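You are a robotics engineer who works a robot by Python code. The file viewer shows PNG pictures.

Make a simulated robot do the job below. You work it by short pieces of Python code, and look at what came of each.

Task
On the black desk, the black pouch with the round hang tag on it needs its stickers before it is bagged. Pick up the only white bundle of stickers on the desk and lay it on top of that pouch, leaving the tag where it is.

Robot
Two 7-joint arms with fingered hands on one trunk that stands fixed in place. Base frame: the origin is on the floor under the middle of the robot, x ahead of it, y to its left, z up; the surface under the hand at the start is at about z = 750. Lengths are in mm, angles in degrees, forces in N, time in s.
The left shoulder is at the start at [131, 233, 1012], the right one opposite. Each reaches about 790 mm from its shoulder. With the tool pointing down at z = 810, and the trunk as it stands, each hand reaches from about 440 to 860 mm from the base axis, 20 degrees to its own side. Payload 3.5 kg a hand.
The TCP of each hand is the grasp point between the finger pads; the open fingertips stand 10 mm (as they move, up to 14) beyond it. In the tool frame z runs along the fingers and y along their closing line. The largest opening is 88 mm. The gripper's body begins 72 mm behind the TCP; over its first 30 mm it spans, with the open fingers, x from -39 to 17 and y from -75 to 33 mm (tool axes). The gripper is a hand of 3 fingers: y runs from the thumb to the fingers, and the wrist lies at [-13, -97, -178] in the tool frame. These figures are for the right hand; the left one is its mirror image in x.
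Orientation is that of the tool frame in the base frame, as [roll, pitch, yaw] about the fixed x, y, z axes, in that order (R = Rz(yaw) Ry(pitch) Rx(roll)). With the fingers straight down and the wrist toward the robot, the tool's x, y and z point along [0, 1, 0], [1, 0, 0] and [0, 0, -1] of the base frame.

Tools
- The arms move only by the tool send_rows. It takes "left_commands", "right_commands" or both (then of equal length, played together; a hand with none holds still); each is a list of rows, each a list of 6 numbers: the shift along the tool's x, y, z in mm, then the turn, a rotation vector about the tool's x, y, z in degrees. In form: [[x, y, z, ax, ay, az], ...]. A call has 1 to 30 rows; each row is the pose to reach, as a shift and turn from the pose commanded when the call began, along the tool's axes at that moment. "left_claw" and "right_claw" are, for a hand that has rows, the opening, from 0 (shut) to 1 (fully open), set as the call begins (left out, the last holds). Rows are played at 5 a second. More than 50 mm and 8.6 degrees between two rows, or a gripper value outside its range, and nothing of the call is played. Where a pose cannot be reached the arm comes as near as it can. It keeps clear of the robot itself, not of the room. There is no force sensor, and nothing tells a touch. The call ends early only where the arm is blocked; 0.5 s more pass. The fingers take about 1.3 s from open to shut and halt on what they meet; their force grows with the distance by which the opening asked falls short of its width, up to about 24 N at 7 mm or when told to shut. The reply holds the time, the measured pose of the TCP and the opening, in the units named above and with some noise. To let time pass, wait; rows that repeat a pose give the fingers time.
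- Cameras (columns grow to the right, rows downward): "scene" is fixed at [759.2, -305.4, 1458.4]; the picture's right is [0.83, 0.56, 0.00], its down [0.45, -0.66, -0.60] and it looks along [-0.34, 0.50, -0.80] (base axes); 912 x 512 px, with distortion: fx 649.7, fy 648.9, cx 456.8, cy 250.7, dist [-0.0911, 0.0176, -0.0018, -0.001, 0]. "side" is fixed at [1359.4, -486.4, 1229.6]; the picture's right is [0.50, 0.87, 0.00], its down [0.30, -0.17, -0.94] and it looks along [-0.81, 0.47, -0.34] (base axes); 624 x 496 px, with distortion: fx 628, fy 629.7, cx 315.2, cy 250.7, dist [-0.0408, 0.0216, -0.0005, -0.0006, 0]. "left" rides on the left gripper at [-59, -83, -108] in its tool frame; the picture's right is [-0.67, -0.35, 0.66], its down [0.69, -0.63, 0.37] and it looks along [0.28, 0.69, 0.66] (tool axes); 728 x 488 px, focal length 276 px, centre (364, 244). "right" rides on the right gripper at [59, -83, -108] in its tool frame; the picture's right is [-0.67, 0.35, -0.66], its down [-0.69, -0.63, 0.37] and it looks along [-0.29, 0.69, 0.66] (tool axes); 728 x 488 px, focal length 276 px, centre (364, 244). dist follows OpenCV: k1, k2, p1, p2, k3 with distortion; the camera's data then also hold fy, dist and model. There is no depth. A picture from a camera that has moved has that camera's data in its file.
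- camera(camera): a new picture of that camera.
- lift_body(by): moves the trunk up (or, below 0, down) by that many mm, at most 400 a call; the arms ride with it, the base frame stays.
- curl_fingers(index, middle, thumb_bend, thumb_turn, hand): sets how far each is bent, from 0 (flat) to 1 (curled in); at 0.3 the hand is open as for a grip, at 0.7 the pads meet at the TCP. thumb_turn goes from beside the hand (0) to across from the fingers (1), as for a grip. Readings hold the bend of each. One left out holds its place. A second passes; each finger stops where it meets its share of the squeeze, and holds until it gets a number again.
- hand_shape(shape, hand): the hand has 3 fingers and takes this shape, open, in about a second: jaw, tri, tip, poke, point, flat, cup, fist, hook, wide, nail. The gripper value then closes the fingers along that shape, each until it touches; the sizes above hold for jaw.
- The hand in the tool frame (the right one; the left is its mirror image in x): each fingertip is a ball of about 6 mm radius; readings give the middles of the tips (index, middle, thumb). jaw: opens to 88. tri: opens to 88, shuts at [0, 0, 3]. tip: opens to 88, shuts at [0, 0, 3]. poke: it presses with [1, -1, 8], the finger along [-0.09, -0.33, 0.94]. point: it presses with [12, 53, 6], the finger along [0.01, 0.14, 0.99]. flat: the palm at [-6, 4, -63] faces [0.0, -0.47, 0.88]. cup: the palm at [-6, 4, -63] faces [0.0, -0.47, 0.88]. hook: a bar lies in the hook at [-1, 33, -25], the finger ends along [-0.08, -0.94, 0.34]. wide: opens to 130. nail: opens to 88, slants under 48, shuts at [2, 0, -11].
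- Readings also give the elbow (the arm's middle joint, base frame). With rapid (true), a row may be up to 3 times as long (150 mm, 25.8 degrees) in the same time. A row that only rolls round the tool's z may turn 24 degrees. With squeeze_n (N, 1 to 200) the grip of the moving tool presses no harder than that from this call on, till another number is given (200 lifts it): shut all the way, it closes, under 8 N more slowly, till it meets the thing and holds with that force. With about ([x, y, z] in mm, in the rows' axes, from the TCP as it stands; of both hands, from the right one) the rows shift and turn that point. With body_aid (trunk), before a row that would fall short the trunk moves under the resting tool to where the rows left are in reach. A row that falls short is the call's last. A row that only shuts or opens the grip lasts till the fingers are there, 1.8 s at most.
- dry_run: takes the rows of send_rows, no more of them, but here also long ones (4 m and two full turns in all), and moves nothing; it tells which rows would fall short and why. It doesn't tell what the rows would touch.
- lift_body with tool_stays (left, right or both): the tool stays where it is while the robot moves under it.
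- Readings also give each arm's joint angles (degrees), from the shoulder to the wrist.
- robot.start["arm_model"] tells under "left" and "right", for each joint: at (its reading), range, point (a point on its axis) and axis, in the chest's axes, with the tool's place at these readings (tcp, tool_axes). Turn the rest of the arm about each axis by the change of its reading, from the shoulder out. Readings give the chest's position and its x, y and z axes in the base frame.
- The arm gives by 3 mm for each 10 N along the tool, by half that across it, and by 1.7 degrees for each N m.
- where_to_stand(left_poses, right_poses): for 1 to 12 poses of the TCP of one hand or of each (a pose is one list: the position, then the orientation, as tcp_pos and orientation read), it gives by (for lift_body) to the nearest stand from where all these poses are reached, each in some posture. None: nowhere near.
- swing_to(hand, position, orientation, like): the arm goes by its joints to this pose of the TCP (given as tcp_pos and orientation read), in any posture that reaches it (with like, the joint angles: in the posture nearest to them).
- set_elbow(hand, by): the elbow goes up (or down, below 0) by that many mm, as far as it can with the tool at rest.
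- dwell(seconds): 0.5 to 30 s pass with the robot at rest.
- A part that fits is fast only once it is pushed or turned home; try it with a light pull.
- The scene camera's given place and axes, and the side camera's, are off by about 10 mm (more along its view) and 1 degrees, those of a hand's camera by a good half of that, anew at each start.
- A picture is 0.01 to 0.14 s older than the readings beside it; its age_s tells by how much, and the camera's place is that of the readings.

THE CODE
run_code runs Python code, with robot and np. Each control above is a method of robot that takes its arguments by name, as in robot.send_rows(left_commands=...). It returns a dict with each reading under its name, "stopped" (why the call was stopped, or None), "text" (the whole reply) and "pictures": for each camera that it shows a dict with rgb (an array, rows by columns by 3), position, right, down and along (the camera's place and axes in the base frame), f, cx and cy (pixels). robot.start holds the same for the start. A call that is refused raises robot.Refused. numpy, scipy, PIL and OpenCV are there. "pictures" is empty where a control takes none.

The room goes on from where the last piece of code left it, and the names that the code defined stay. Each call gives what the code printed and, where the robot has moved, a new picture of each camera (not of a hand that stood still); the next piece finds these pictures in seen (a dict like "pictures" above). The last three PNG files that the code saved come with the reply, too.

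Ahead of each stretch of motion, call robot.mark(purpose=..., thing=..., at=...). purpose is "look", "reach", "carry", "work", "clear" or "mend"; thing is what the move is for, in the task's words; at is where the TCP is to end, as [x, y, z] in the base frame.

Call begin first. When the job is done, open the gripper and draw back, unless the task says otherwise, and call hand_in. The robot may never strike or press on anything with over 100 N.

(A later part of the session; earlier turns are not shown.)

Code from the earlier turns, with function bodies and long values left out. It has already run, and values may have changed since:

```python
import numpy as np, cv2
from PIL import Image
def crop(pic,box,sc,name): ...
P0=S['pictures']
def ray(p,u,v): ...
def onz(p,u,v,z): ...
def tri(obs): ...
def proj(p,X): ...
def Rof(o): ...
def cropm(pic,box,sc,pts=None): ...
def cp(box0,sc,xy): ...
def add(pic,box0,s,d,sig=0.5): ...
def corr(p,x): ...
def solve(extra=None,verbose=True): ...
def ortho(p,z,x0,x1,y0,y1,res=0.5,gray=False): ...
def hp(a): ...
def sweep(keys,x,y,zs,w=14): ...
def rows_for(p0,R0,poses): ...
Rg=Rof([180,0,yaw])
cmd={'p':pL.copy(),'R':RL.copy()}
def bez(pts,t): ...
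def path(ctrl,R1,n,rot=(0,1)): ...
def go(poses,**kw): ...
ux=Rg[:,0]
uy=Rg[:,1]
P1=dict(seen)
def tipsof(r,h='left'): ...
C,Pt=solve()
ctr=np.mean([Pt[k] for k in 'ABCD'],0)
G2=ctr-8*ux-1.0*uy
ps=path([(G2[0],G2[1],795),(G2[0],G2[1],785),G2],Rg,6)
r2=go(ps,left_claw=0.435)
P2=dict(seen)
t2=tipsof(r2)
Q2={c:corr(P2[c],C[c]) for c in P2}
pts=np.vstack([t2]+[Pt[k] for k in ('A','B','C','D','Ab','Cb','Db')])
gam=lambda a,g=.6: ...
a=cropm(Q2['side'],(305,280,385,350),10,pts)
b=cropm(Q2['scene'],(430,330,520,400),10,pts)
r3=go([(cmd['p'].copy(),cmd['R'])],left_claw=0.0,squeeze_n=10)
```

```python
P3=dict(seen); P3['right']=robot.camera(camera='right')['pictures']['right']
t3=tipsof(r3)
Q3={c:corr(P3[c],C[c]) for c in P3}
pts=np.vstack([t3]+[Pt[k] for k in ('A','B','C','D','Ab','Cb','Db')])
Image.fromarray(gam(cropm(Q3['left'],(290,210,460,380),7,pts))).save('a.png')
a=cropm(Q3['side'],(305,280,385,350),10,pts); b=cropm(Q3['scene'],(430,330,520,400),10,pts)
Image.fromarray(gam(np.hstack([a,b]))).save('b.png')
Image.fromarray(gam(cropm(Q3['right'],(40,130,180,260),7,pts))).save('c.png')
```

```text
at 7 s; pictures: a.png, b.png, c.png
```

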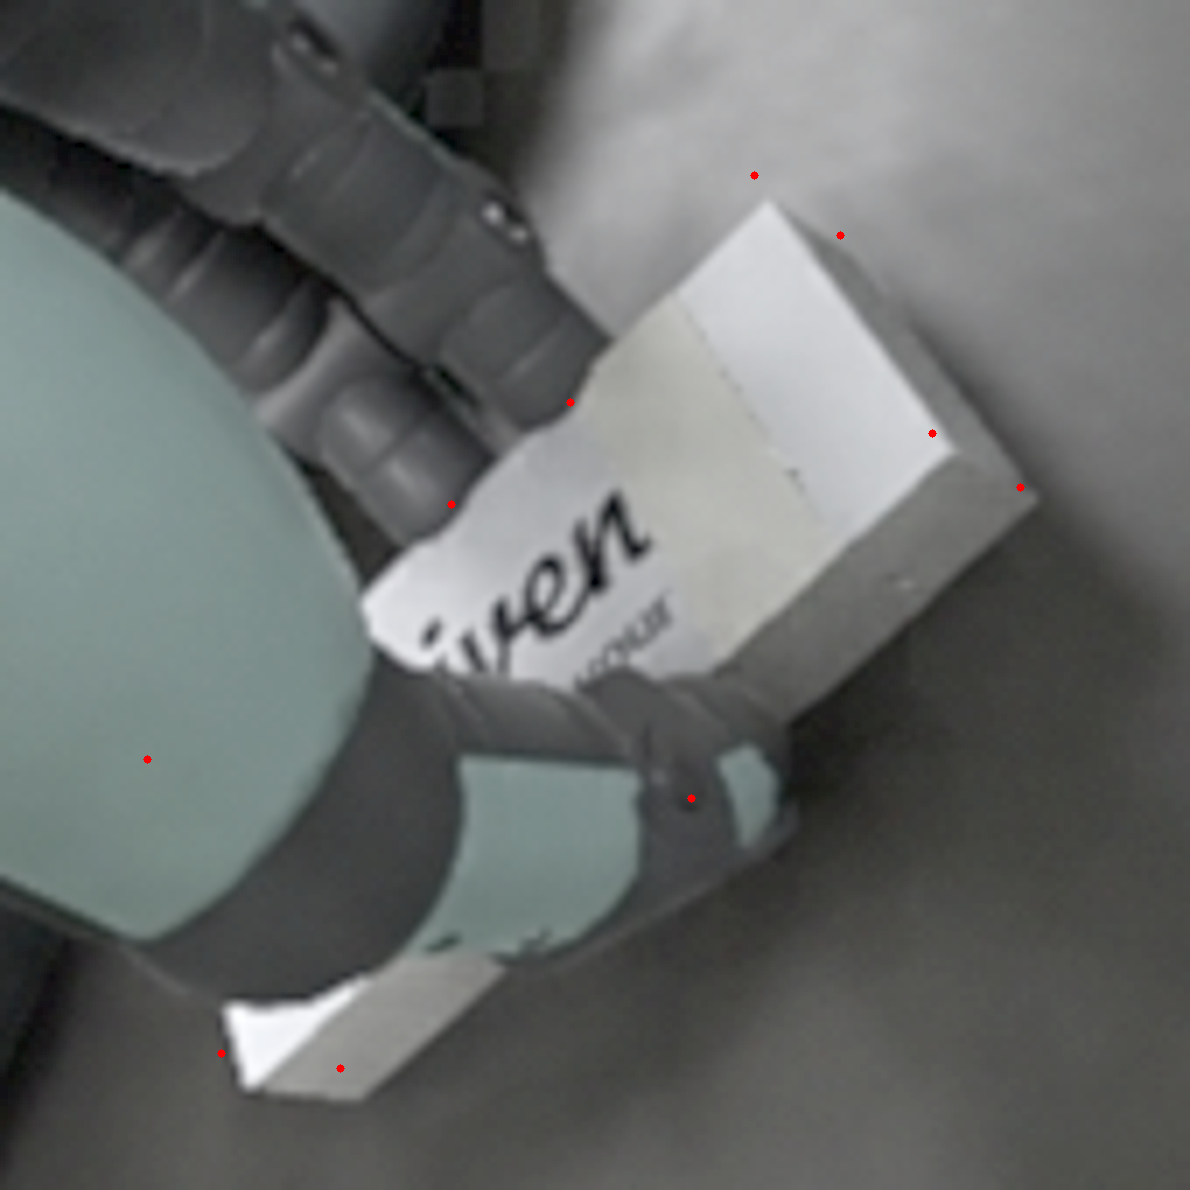

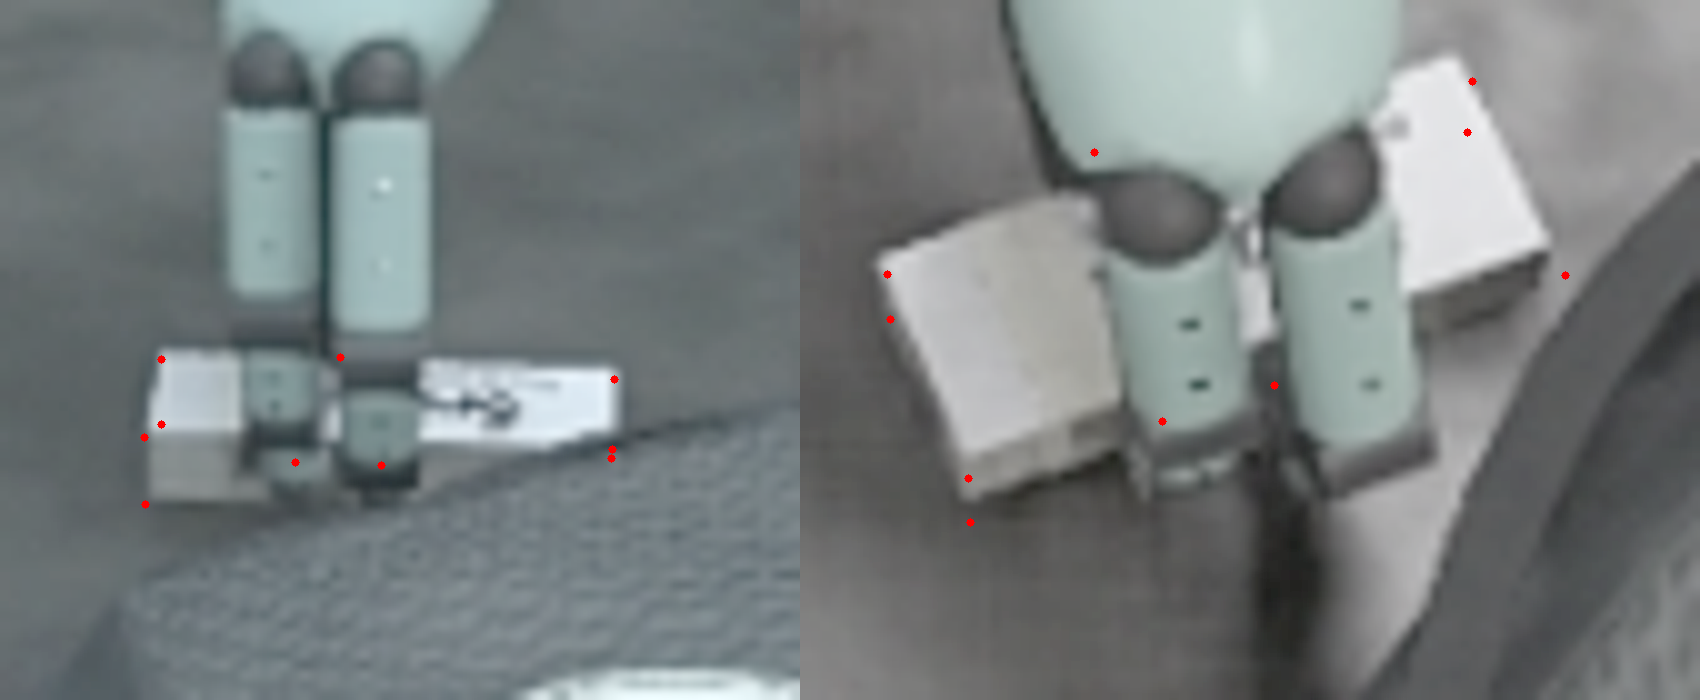

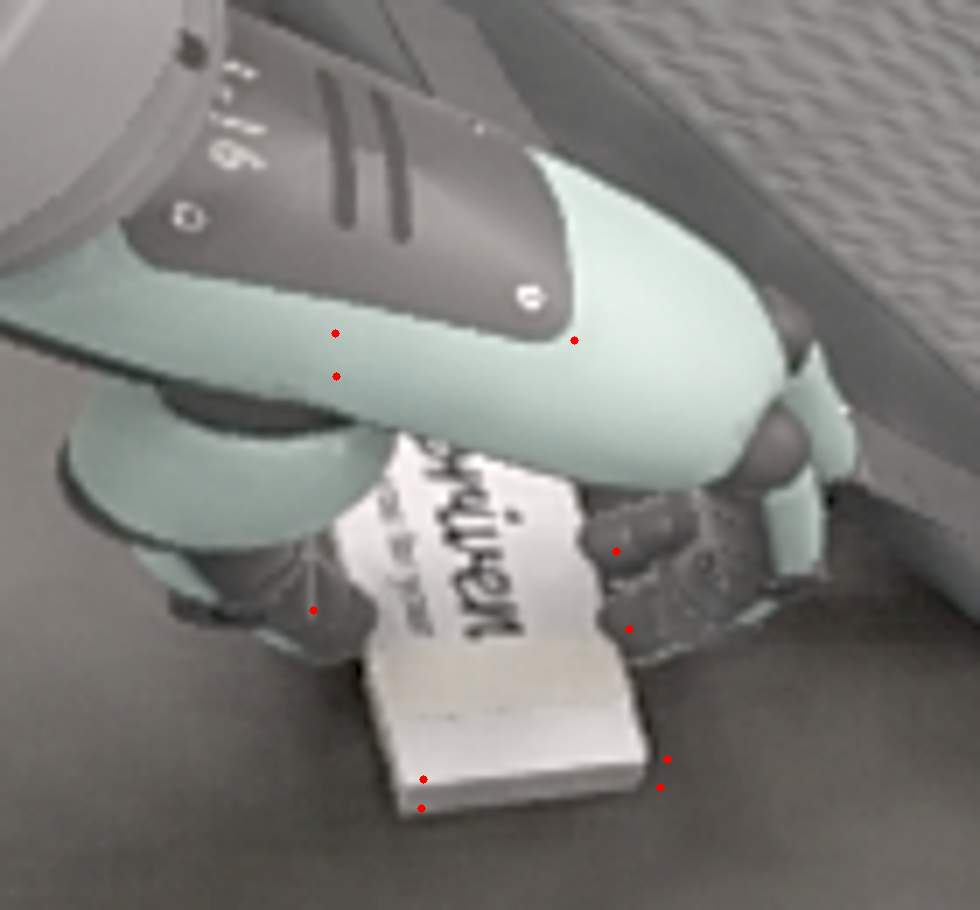

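```python
Rp=Rof([180,0,86]); T=np.array([698,41,818.])
robot.mark(purpose='carry',thing='white bundle of stickers',at=[698,41,801])
p0=cmd['p'].copy()
ps=path([(p0[0]-4,p0[1],850),(590,5,860),(690,40,865),T],Rp,14,rot=(0.2,0.9))
print(np.array([p for p,_ in ps]).round(0).tolist())
d=robot.dry_run(left_commands=rows_for(cmd['p'],cmd['R'],ps)); print(d['text'])
if 'every row is in reach' in d['text']:
    r4=go(ps)
```

```text
[[559.0, -3.0, 763.0], [559.0, -3.0, 772.0], [560.0, -3.0, 786.0], [562.0, -2.0, 804.0], [570.0, 1.0, 823.0], [585.0, 5.0, 839.0], [606.0, 12.0, 848.0], [628.0, 19.0, 852.0], [649.0, 26.0, 851.0], [669.0, 32.0, 847.0], [684.0, 37.0, 839.0], [694.0, 40.0, 829.0], [697.0, 41.0, 821.0], [698.0, 41.0, 818.0]]
every row is in reach
left fingertips at the last pose, as now bent (base frame): [[713.0, 35.0, 817.0], [714.0, 49.0, 817.0], [678.0, 42.0, 818.0]]
{'stopped': None, 't': 10.2, 'left_tcp_pos': [697.8, 41.7, 818.3], 'left_orientation': [179.9, -0.2, 85.9], 'left_width': 23.1, 'left_fingertips': [[-4.1, 16.3, 1.6], [9.1, 16.5, 3.9], [-0.1, -19.0, 2.0]], 'left_elbow': [422.5, 282.9, 947.2], 'chest position': [73.8, -1.0, 1008.4]}
at 10 s; pictures: scene, left, side
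```

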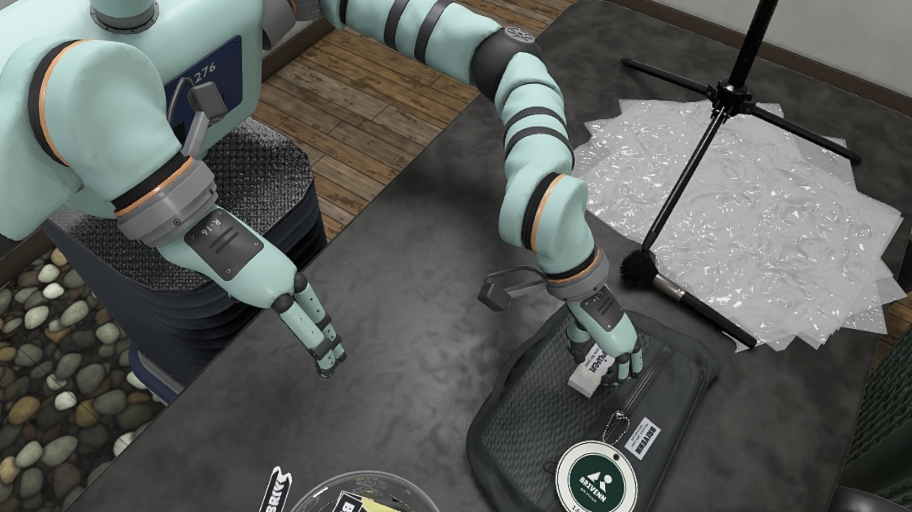

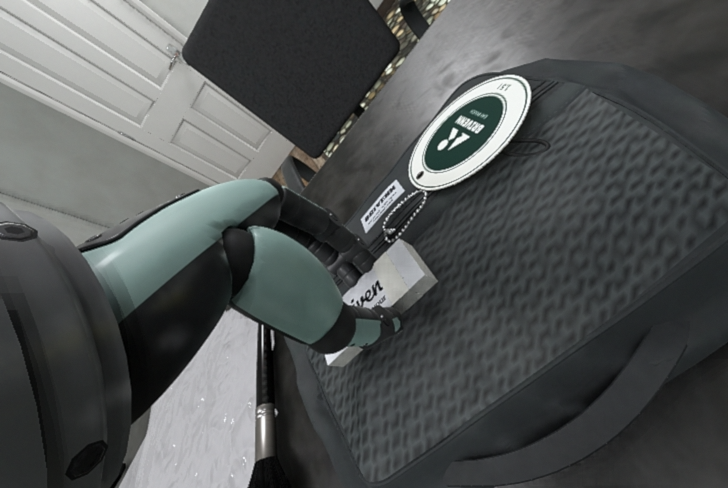

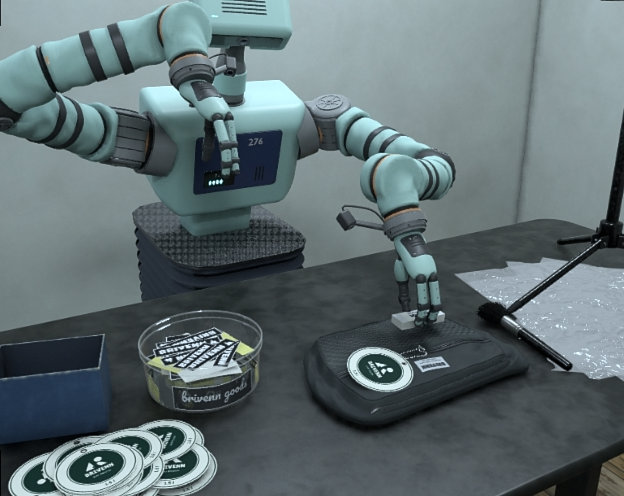

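```python
P4=dict(seen); P4['right']=robot.camera(camera='right')['pictures']['right']
Q4={c:corr(P4[c],C[c]) for c in P4}
for x in (685,698,711):
    print(x,[(y,*sweep(['scene0','right0','left0'],x,y,np.arange(780,798,.5),w=10)) for y in (10,30,50,70,88)])
R3=Rof(r3['left_orientation']); R4=Rof(r4['left_orientation'])
box=np.array([Pt[k] for k in ('A','B','C','D','Ab','Cb','Db')])-2.4*uy
box4=(box-r3['left_tcp_pos'])@R3@R4.T+r4['left_tcp_pos']; print(box4.round(1))
Image.fromarray(gam(cropm(Q4['left'],(290,210,460,380),7,box4))).save('a.png')
a=cropm(Q4['side'],(380,285,460,355),10,box4); b=cropm(Q4['scene'],(555,335,645,405),10,box4)
Image.fromarray(gam(np.hstack([a,b]))).save('b.png')
```

```text
685 [(10, 789.0, 0.85), (30, 788.5, 0.95), (50, 789.5, 0.94), (70, 791.0, 0.89), (88, 792.0, 0.7)]
698 [(10, 790.0, 0.93), (30, 789.5, 0.89), (50, 789.5, 0.95), (70, 790.0, 0.85), (88, 790.5, 0.86)]
711 [(10, 789.5, 0.89), (30, 790.5, 0.94), (50, 790.0, 0.88), (70, 789.5, 0.95), (88, 789.5, 0.89)]
[[688.2  88.2 818.7]
 [716.4  86.3 818.6]
 [710.3  11.1 818.3]
 [682.   13.3 818.4]
 [688.1  88.2 805.8]
 [710.3  11.2 806.1]
 [681.9  13.4 806.3]]
at 10 s; pictures: a.png, b.png
```

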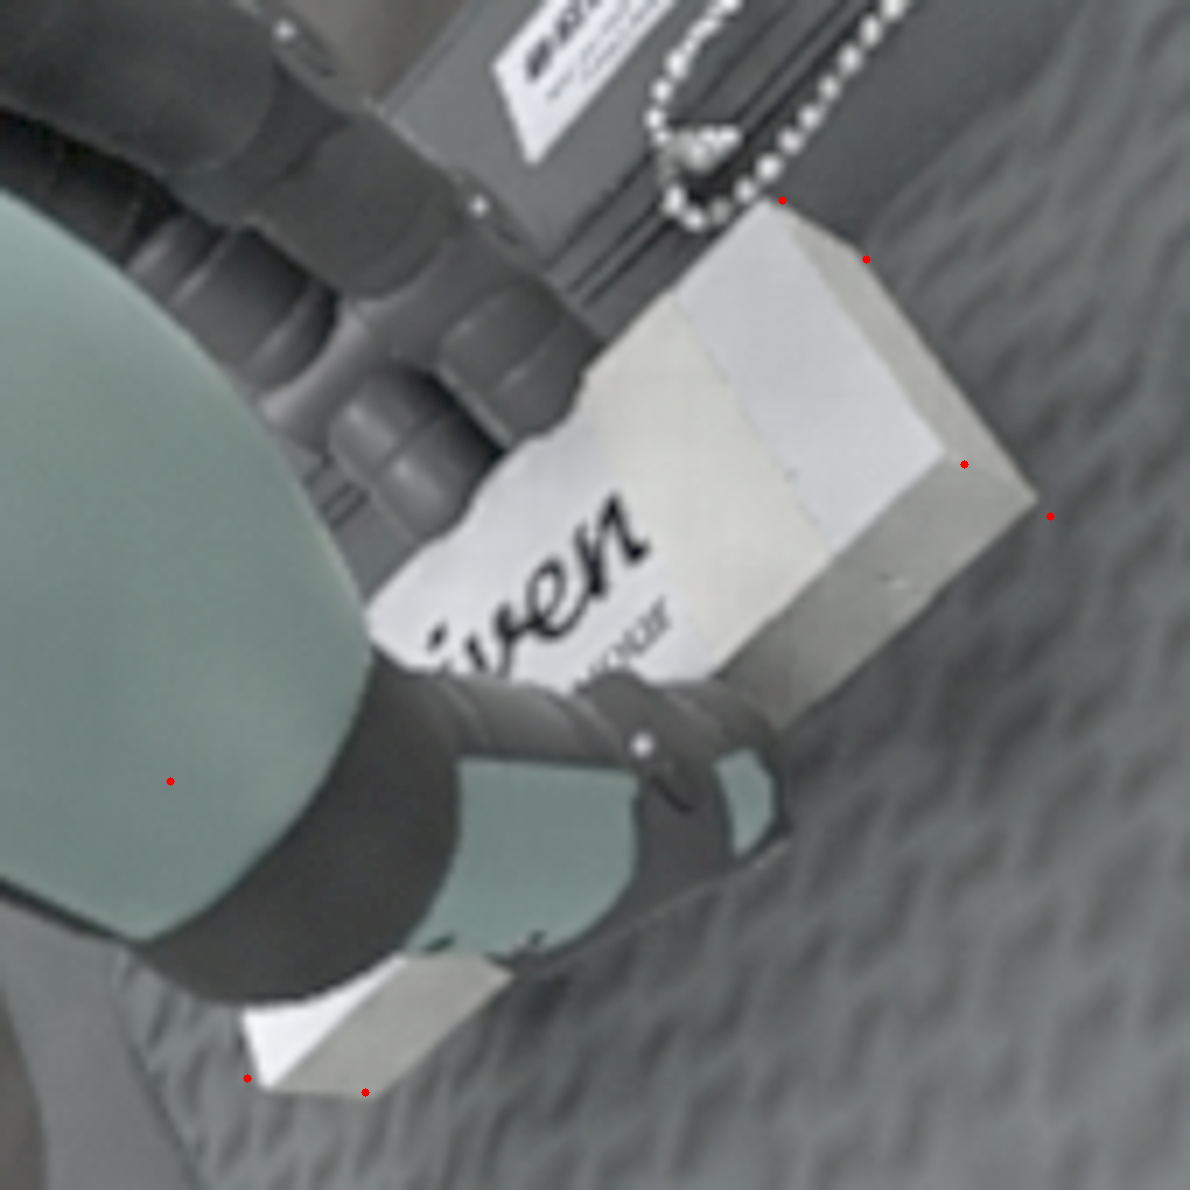

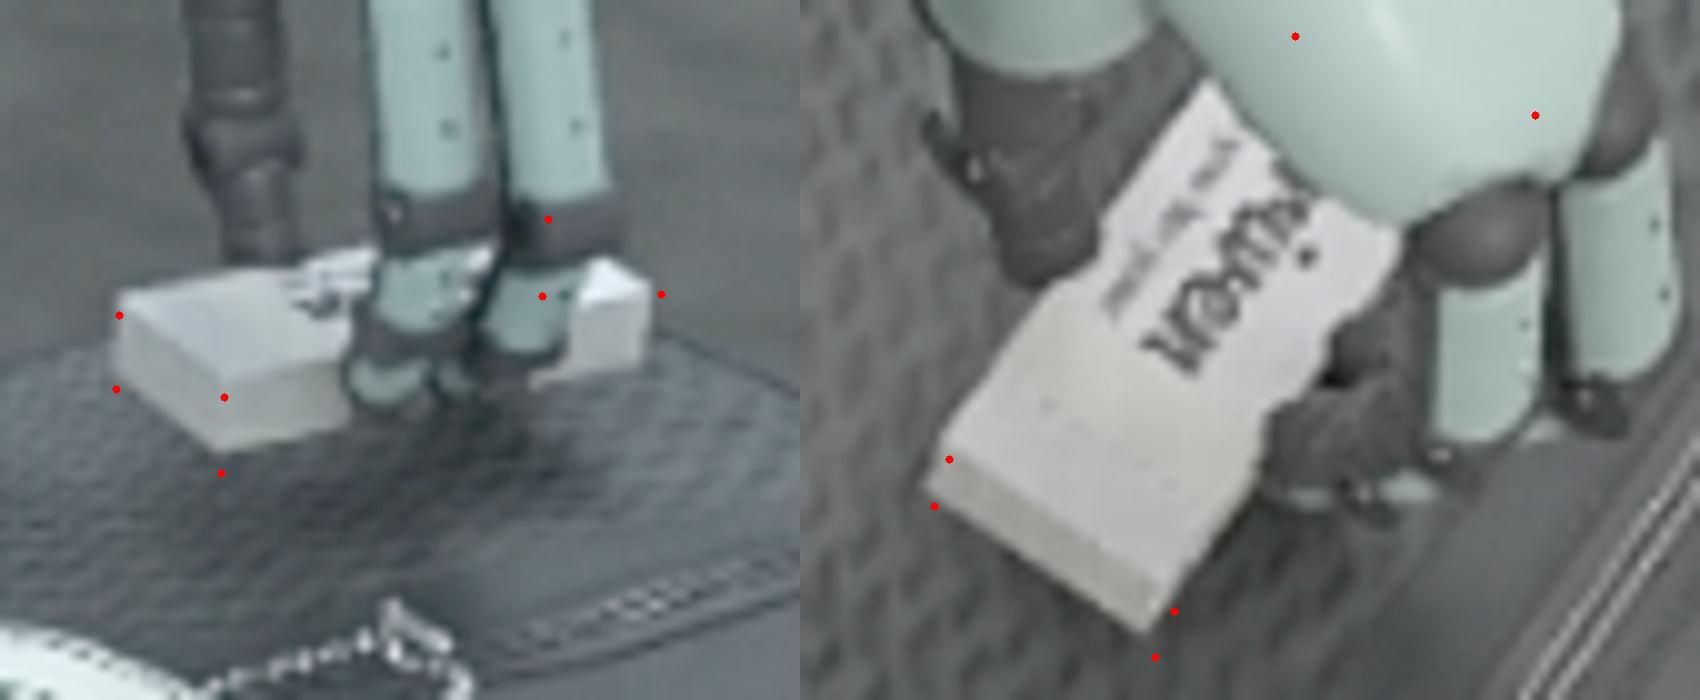

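```python
robot.mark(purpose='carry',thing='white bundle of stickers',at=[698,41,799.5])
r5=go(path([(698,41,799.5)],Rp,5))
P5=dict(seen)
P5={c:robot.camera(camera=c)['pictures'][c] for c in ('scene','side','left')}
Q5={c:corr(P5[c],C[c]) for c in P5}
b5=box4.copy(); b5[:,2]+=790-806.1
Image.fromarray(gam(cropm(Q5['left'],(290,210,460,380),7,b5))).save('a.png')
a=cropm(Q5['side'],(380,290,460,360),10,b5); b=cropm(Q5['scene'],(555,340,645,410),10,b5)
Image.fromarray(gam(np.hstack([a,b]))).save('b.png')
```

```text
{'stopped': None, 't': 11.4, 'left_tcp_pos': [696.1, 39.9, 803.5], 'left_orientation': [179.9, -0.2, 85.9], 'left_width': 23.1, 'left_fingertips': [[-4.1, 16.3, 1.6], [9.1, 16.5, 3.9], [-0.1, -19.0, 2.0]], 'left_elbow': [423.4, 285.3, 939.3], 'chest position': [73.7, -1.0, 1008.4]}
at 11 s; pictures: scene, left, side, a.png, b.png
```

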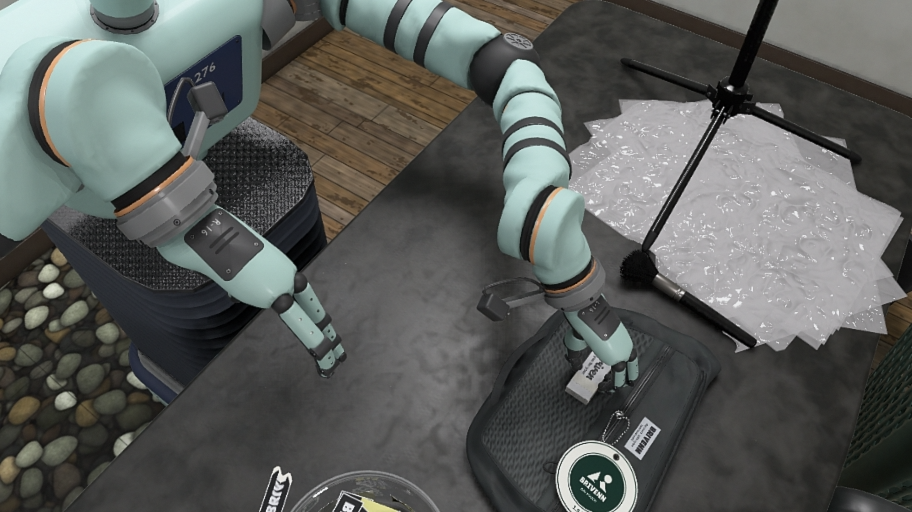

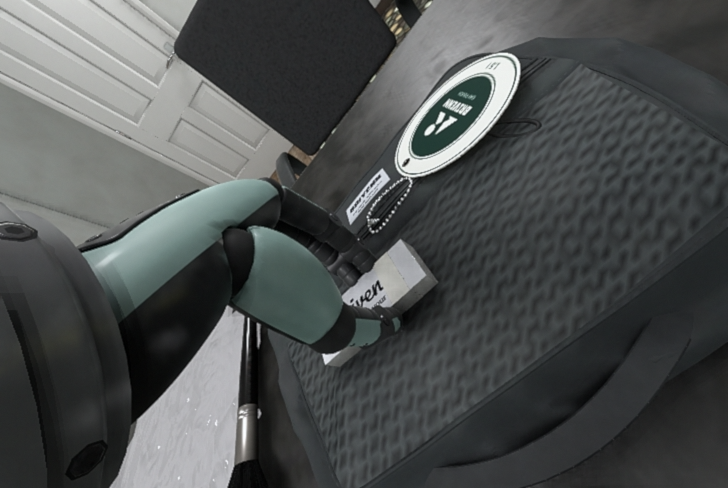

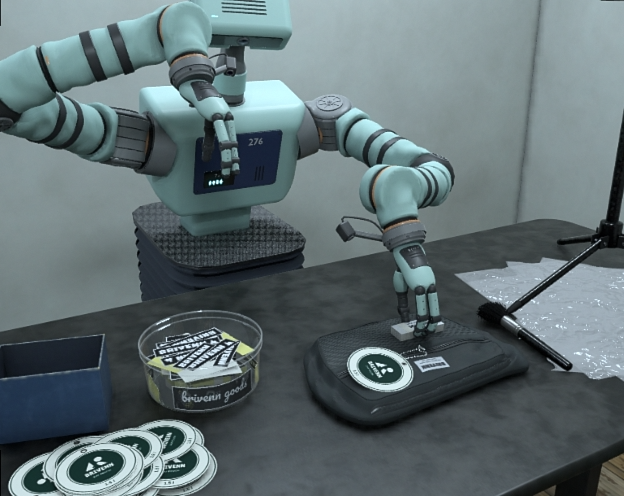

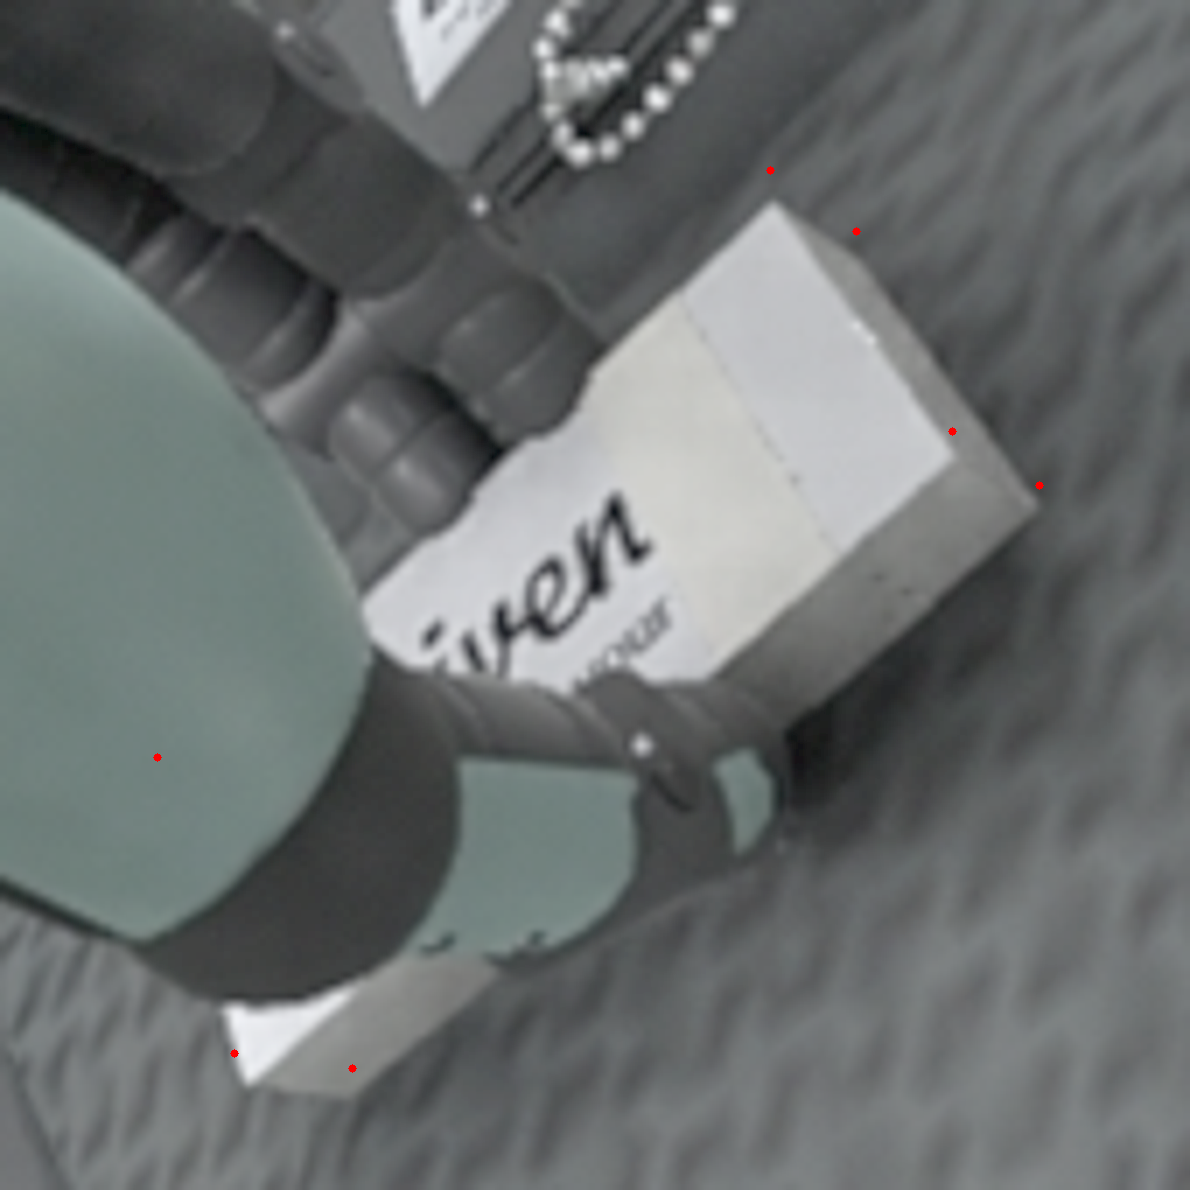

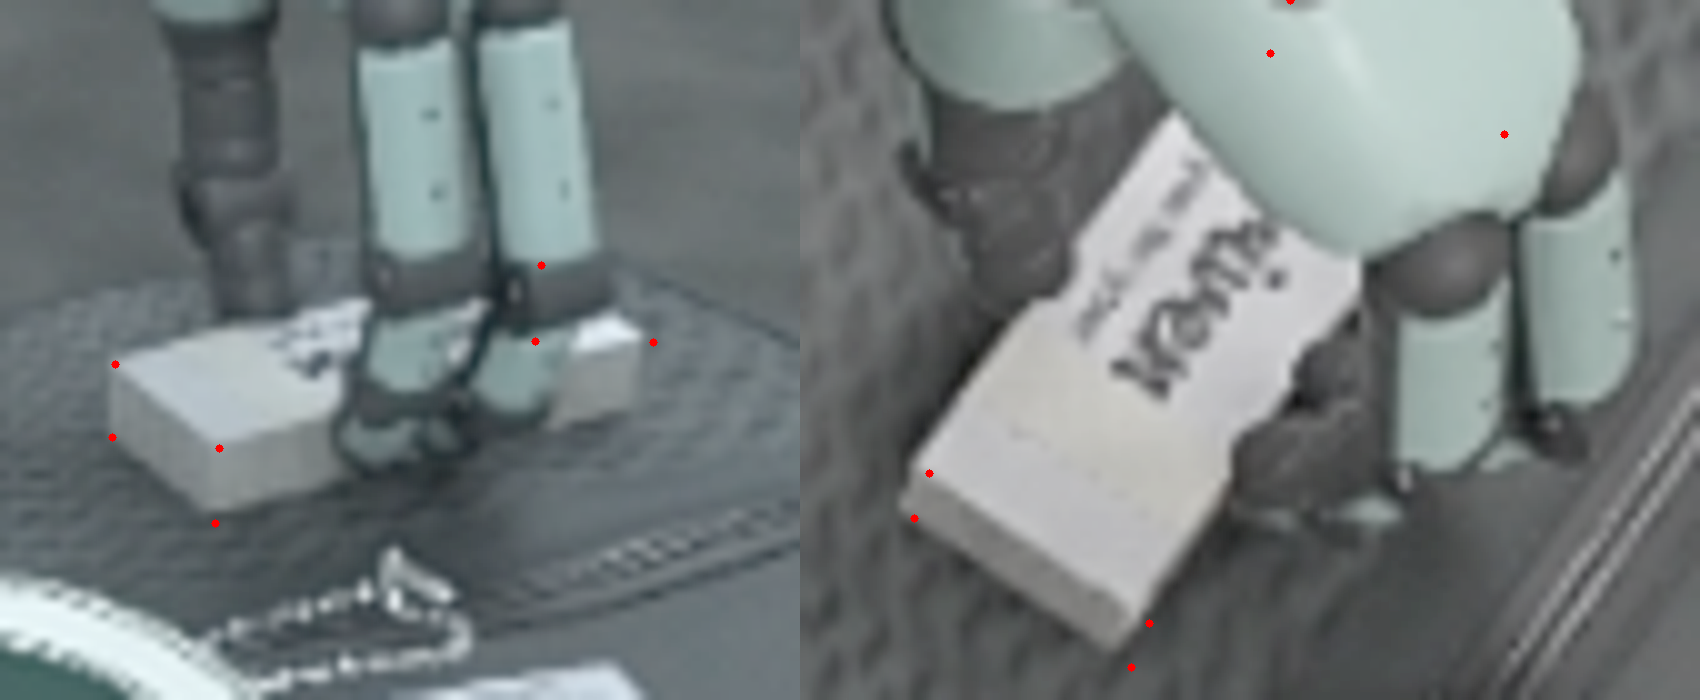

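```python
E=np.array([600,130,960.])
robot.mark(purpose='clear',thing='white bundle of stickers',at=[float(v) for v in E])
r6=go([(cmd['p'].copy(),cmd['R'])],left_claw=0.52)
if r6['stopped'] is None and r6['left_width']>38:
    ps=[(np.array(p,float),Rp) for p in [(698,41,808),(698,41,826),(696,43,850),(688,50,877),(673,64,903),(653,82,925),(632,101,942),(615,117,952),(604,127,958),E]]
    r7=go(ps,left_claw=1.0)
```

```text
{'stopped': None, 't': 12.8, 'left_tcp_pos': [696.1, 40.0, 803.8], 'left_orientation': [179.9, -0.2, 85.9], 'left_width': 43.6, 'left_fingertips': [[-5.0, 27.5, 3.1], [9.2, 29.4, 3.5], [-0.2, -29.0, 3.2]], 'left_elbow': [423.4, 285.3, 939.3], 'chest position': [73.7, -1.0, 1008.4]}
{'stopped': None, 't': 15.3, 'left_tcp_pos': [599.1, 128.8, 962.9], 'left_orientation': [179.8, -0.1, 85.9], 'left_width': 82.6, 'left_fingertips': [[-5.1, 49.2, 2.1], [9.1, 49.2, 3.1], [0.1, -50.1, 0.8]], 'left_elbow': [392.3, 388.5, 1031.3], 'chest position': [73.5, -0.5, 1008.4]}
at 15 s; pictures: scene, left, side
```

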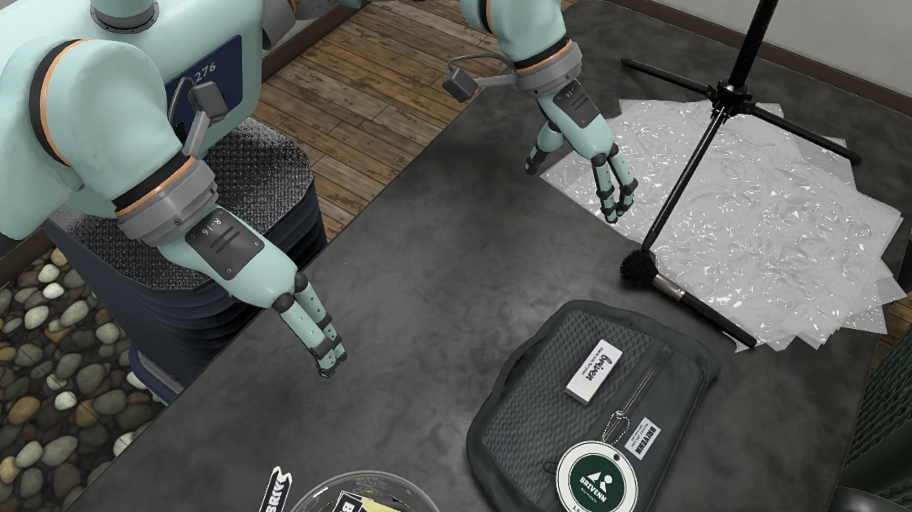

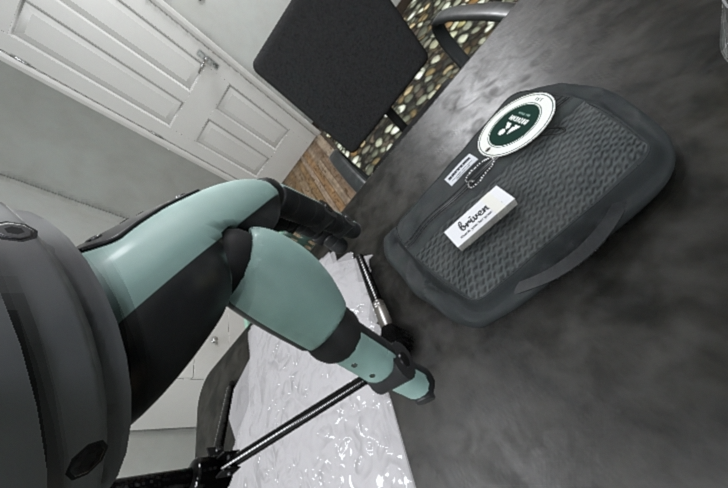

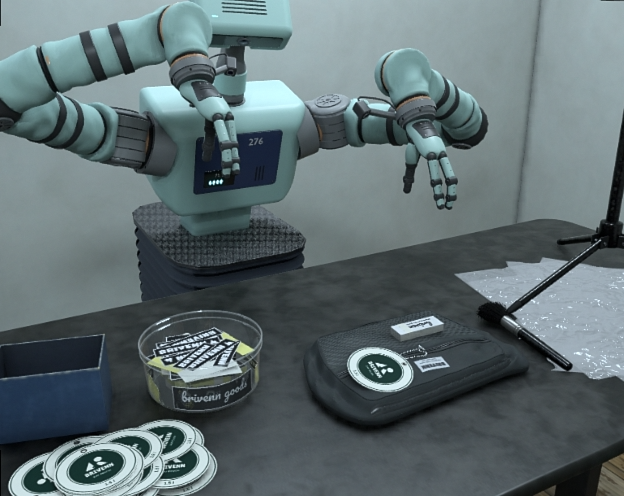

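```python
P7={c:robot.camera(camera=c)['pictures'][c] for c in ('scene','side')}
a=cropm(P0['scene'],(430,240,780,512),2); b=cropm(P7['scene'],(430,240,780,512),2)
d=np.clip(np.abs(a.astype(int)-b.astype(int))*3,0,255).astype(np.uint8)
Image.fromarray(np.hstack([a,b,d])).save('a.png')
a=cropm(P0['side'],(0,280,624,496),2); b=cropm(P7['side'],(0,280,624,496),2)
d=np.clip(np.abs(a.astype(int)-b.astype(int))*3,0,255).astype(np.uint8)
Image.fromarray(np.vstack([b,d])).save('b.png')
```

```text
at 15 s; pictures: b.png
```

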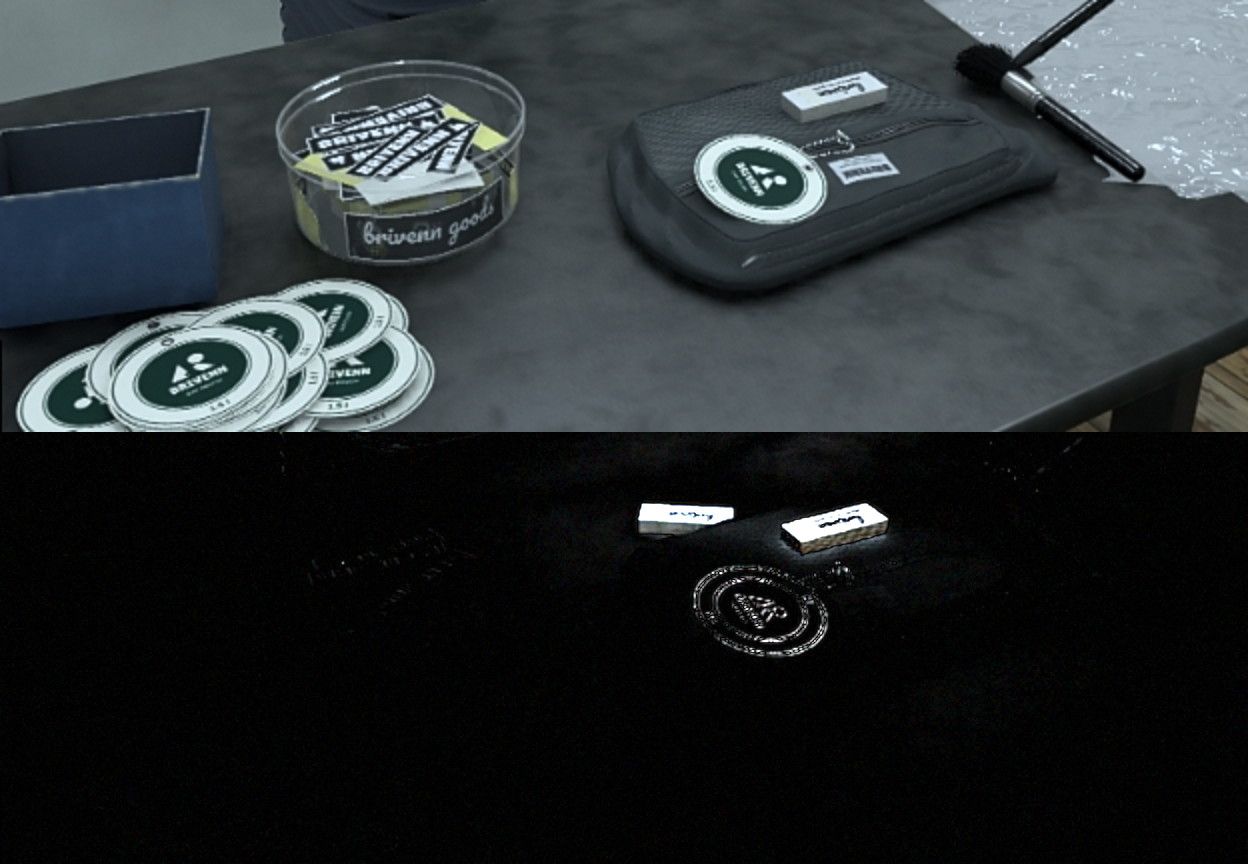

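```python
def tagshift(Pa,Pb):
    A=ortho(corr(Pa,C['scene']),790.5,730,790,-75,-15,0.25,gray=True); B=ortho(corr(Pb,C['scene']),790.5,730,790,-75,-15,0.25,gray=True)
    W=np.eye(2,3,dtype=np.float32)
    _,W=cv2.findTransformECC(A,B,W,cv2.MOTION_EUCLIDEAN,(3,100,1e-6))
    c=np.array([120,120,1.]); return ((W@c-c[:2])*0.25).round(2), round(float(np.degrees(np.arctan2(W[1,0],W[0,0]))),2)
for n,P in (('1',P1),('3',P3),('4',P4),('5',P5),('end',P7)): print(n,tagshift(P0['scene'],P['scene']))
```

```text
1 (array([0., 0.]), 0.0)
3 (array([-0.05, -0.13]), 0.17)
4 (array([-0.06, -0.38]), 0.17)
5 (array([-0.12, -0.39]), 0.04)
end (array([-0.05, -0.73]), 0.11)
at 15 s; pictures: none, as the robot has not moved
```

Request:
hand_in()

```text
Handed in.
```

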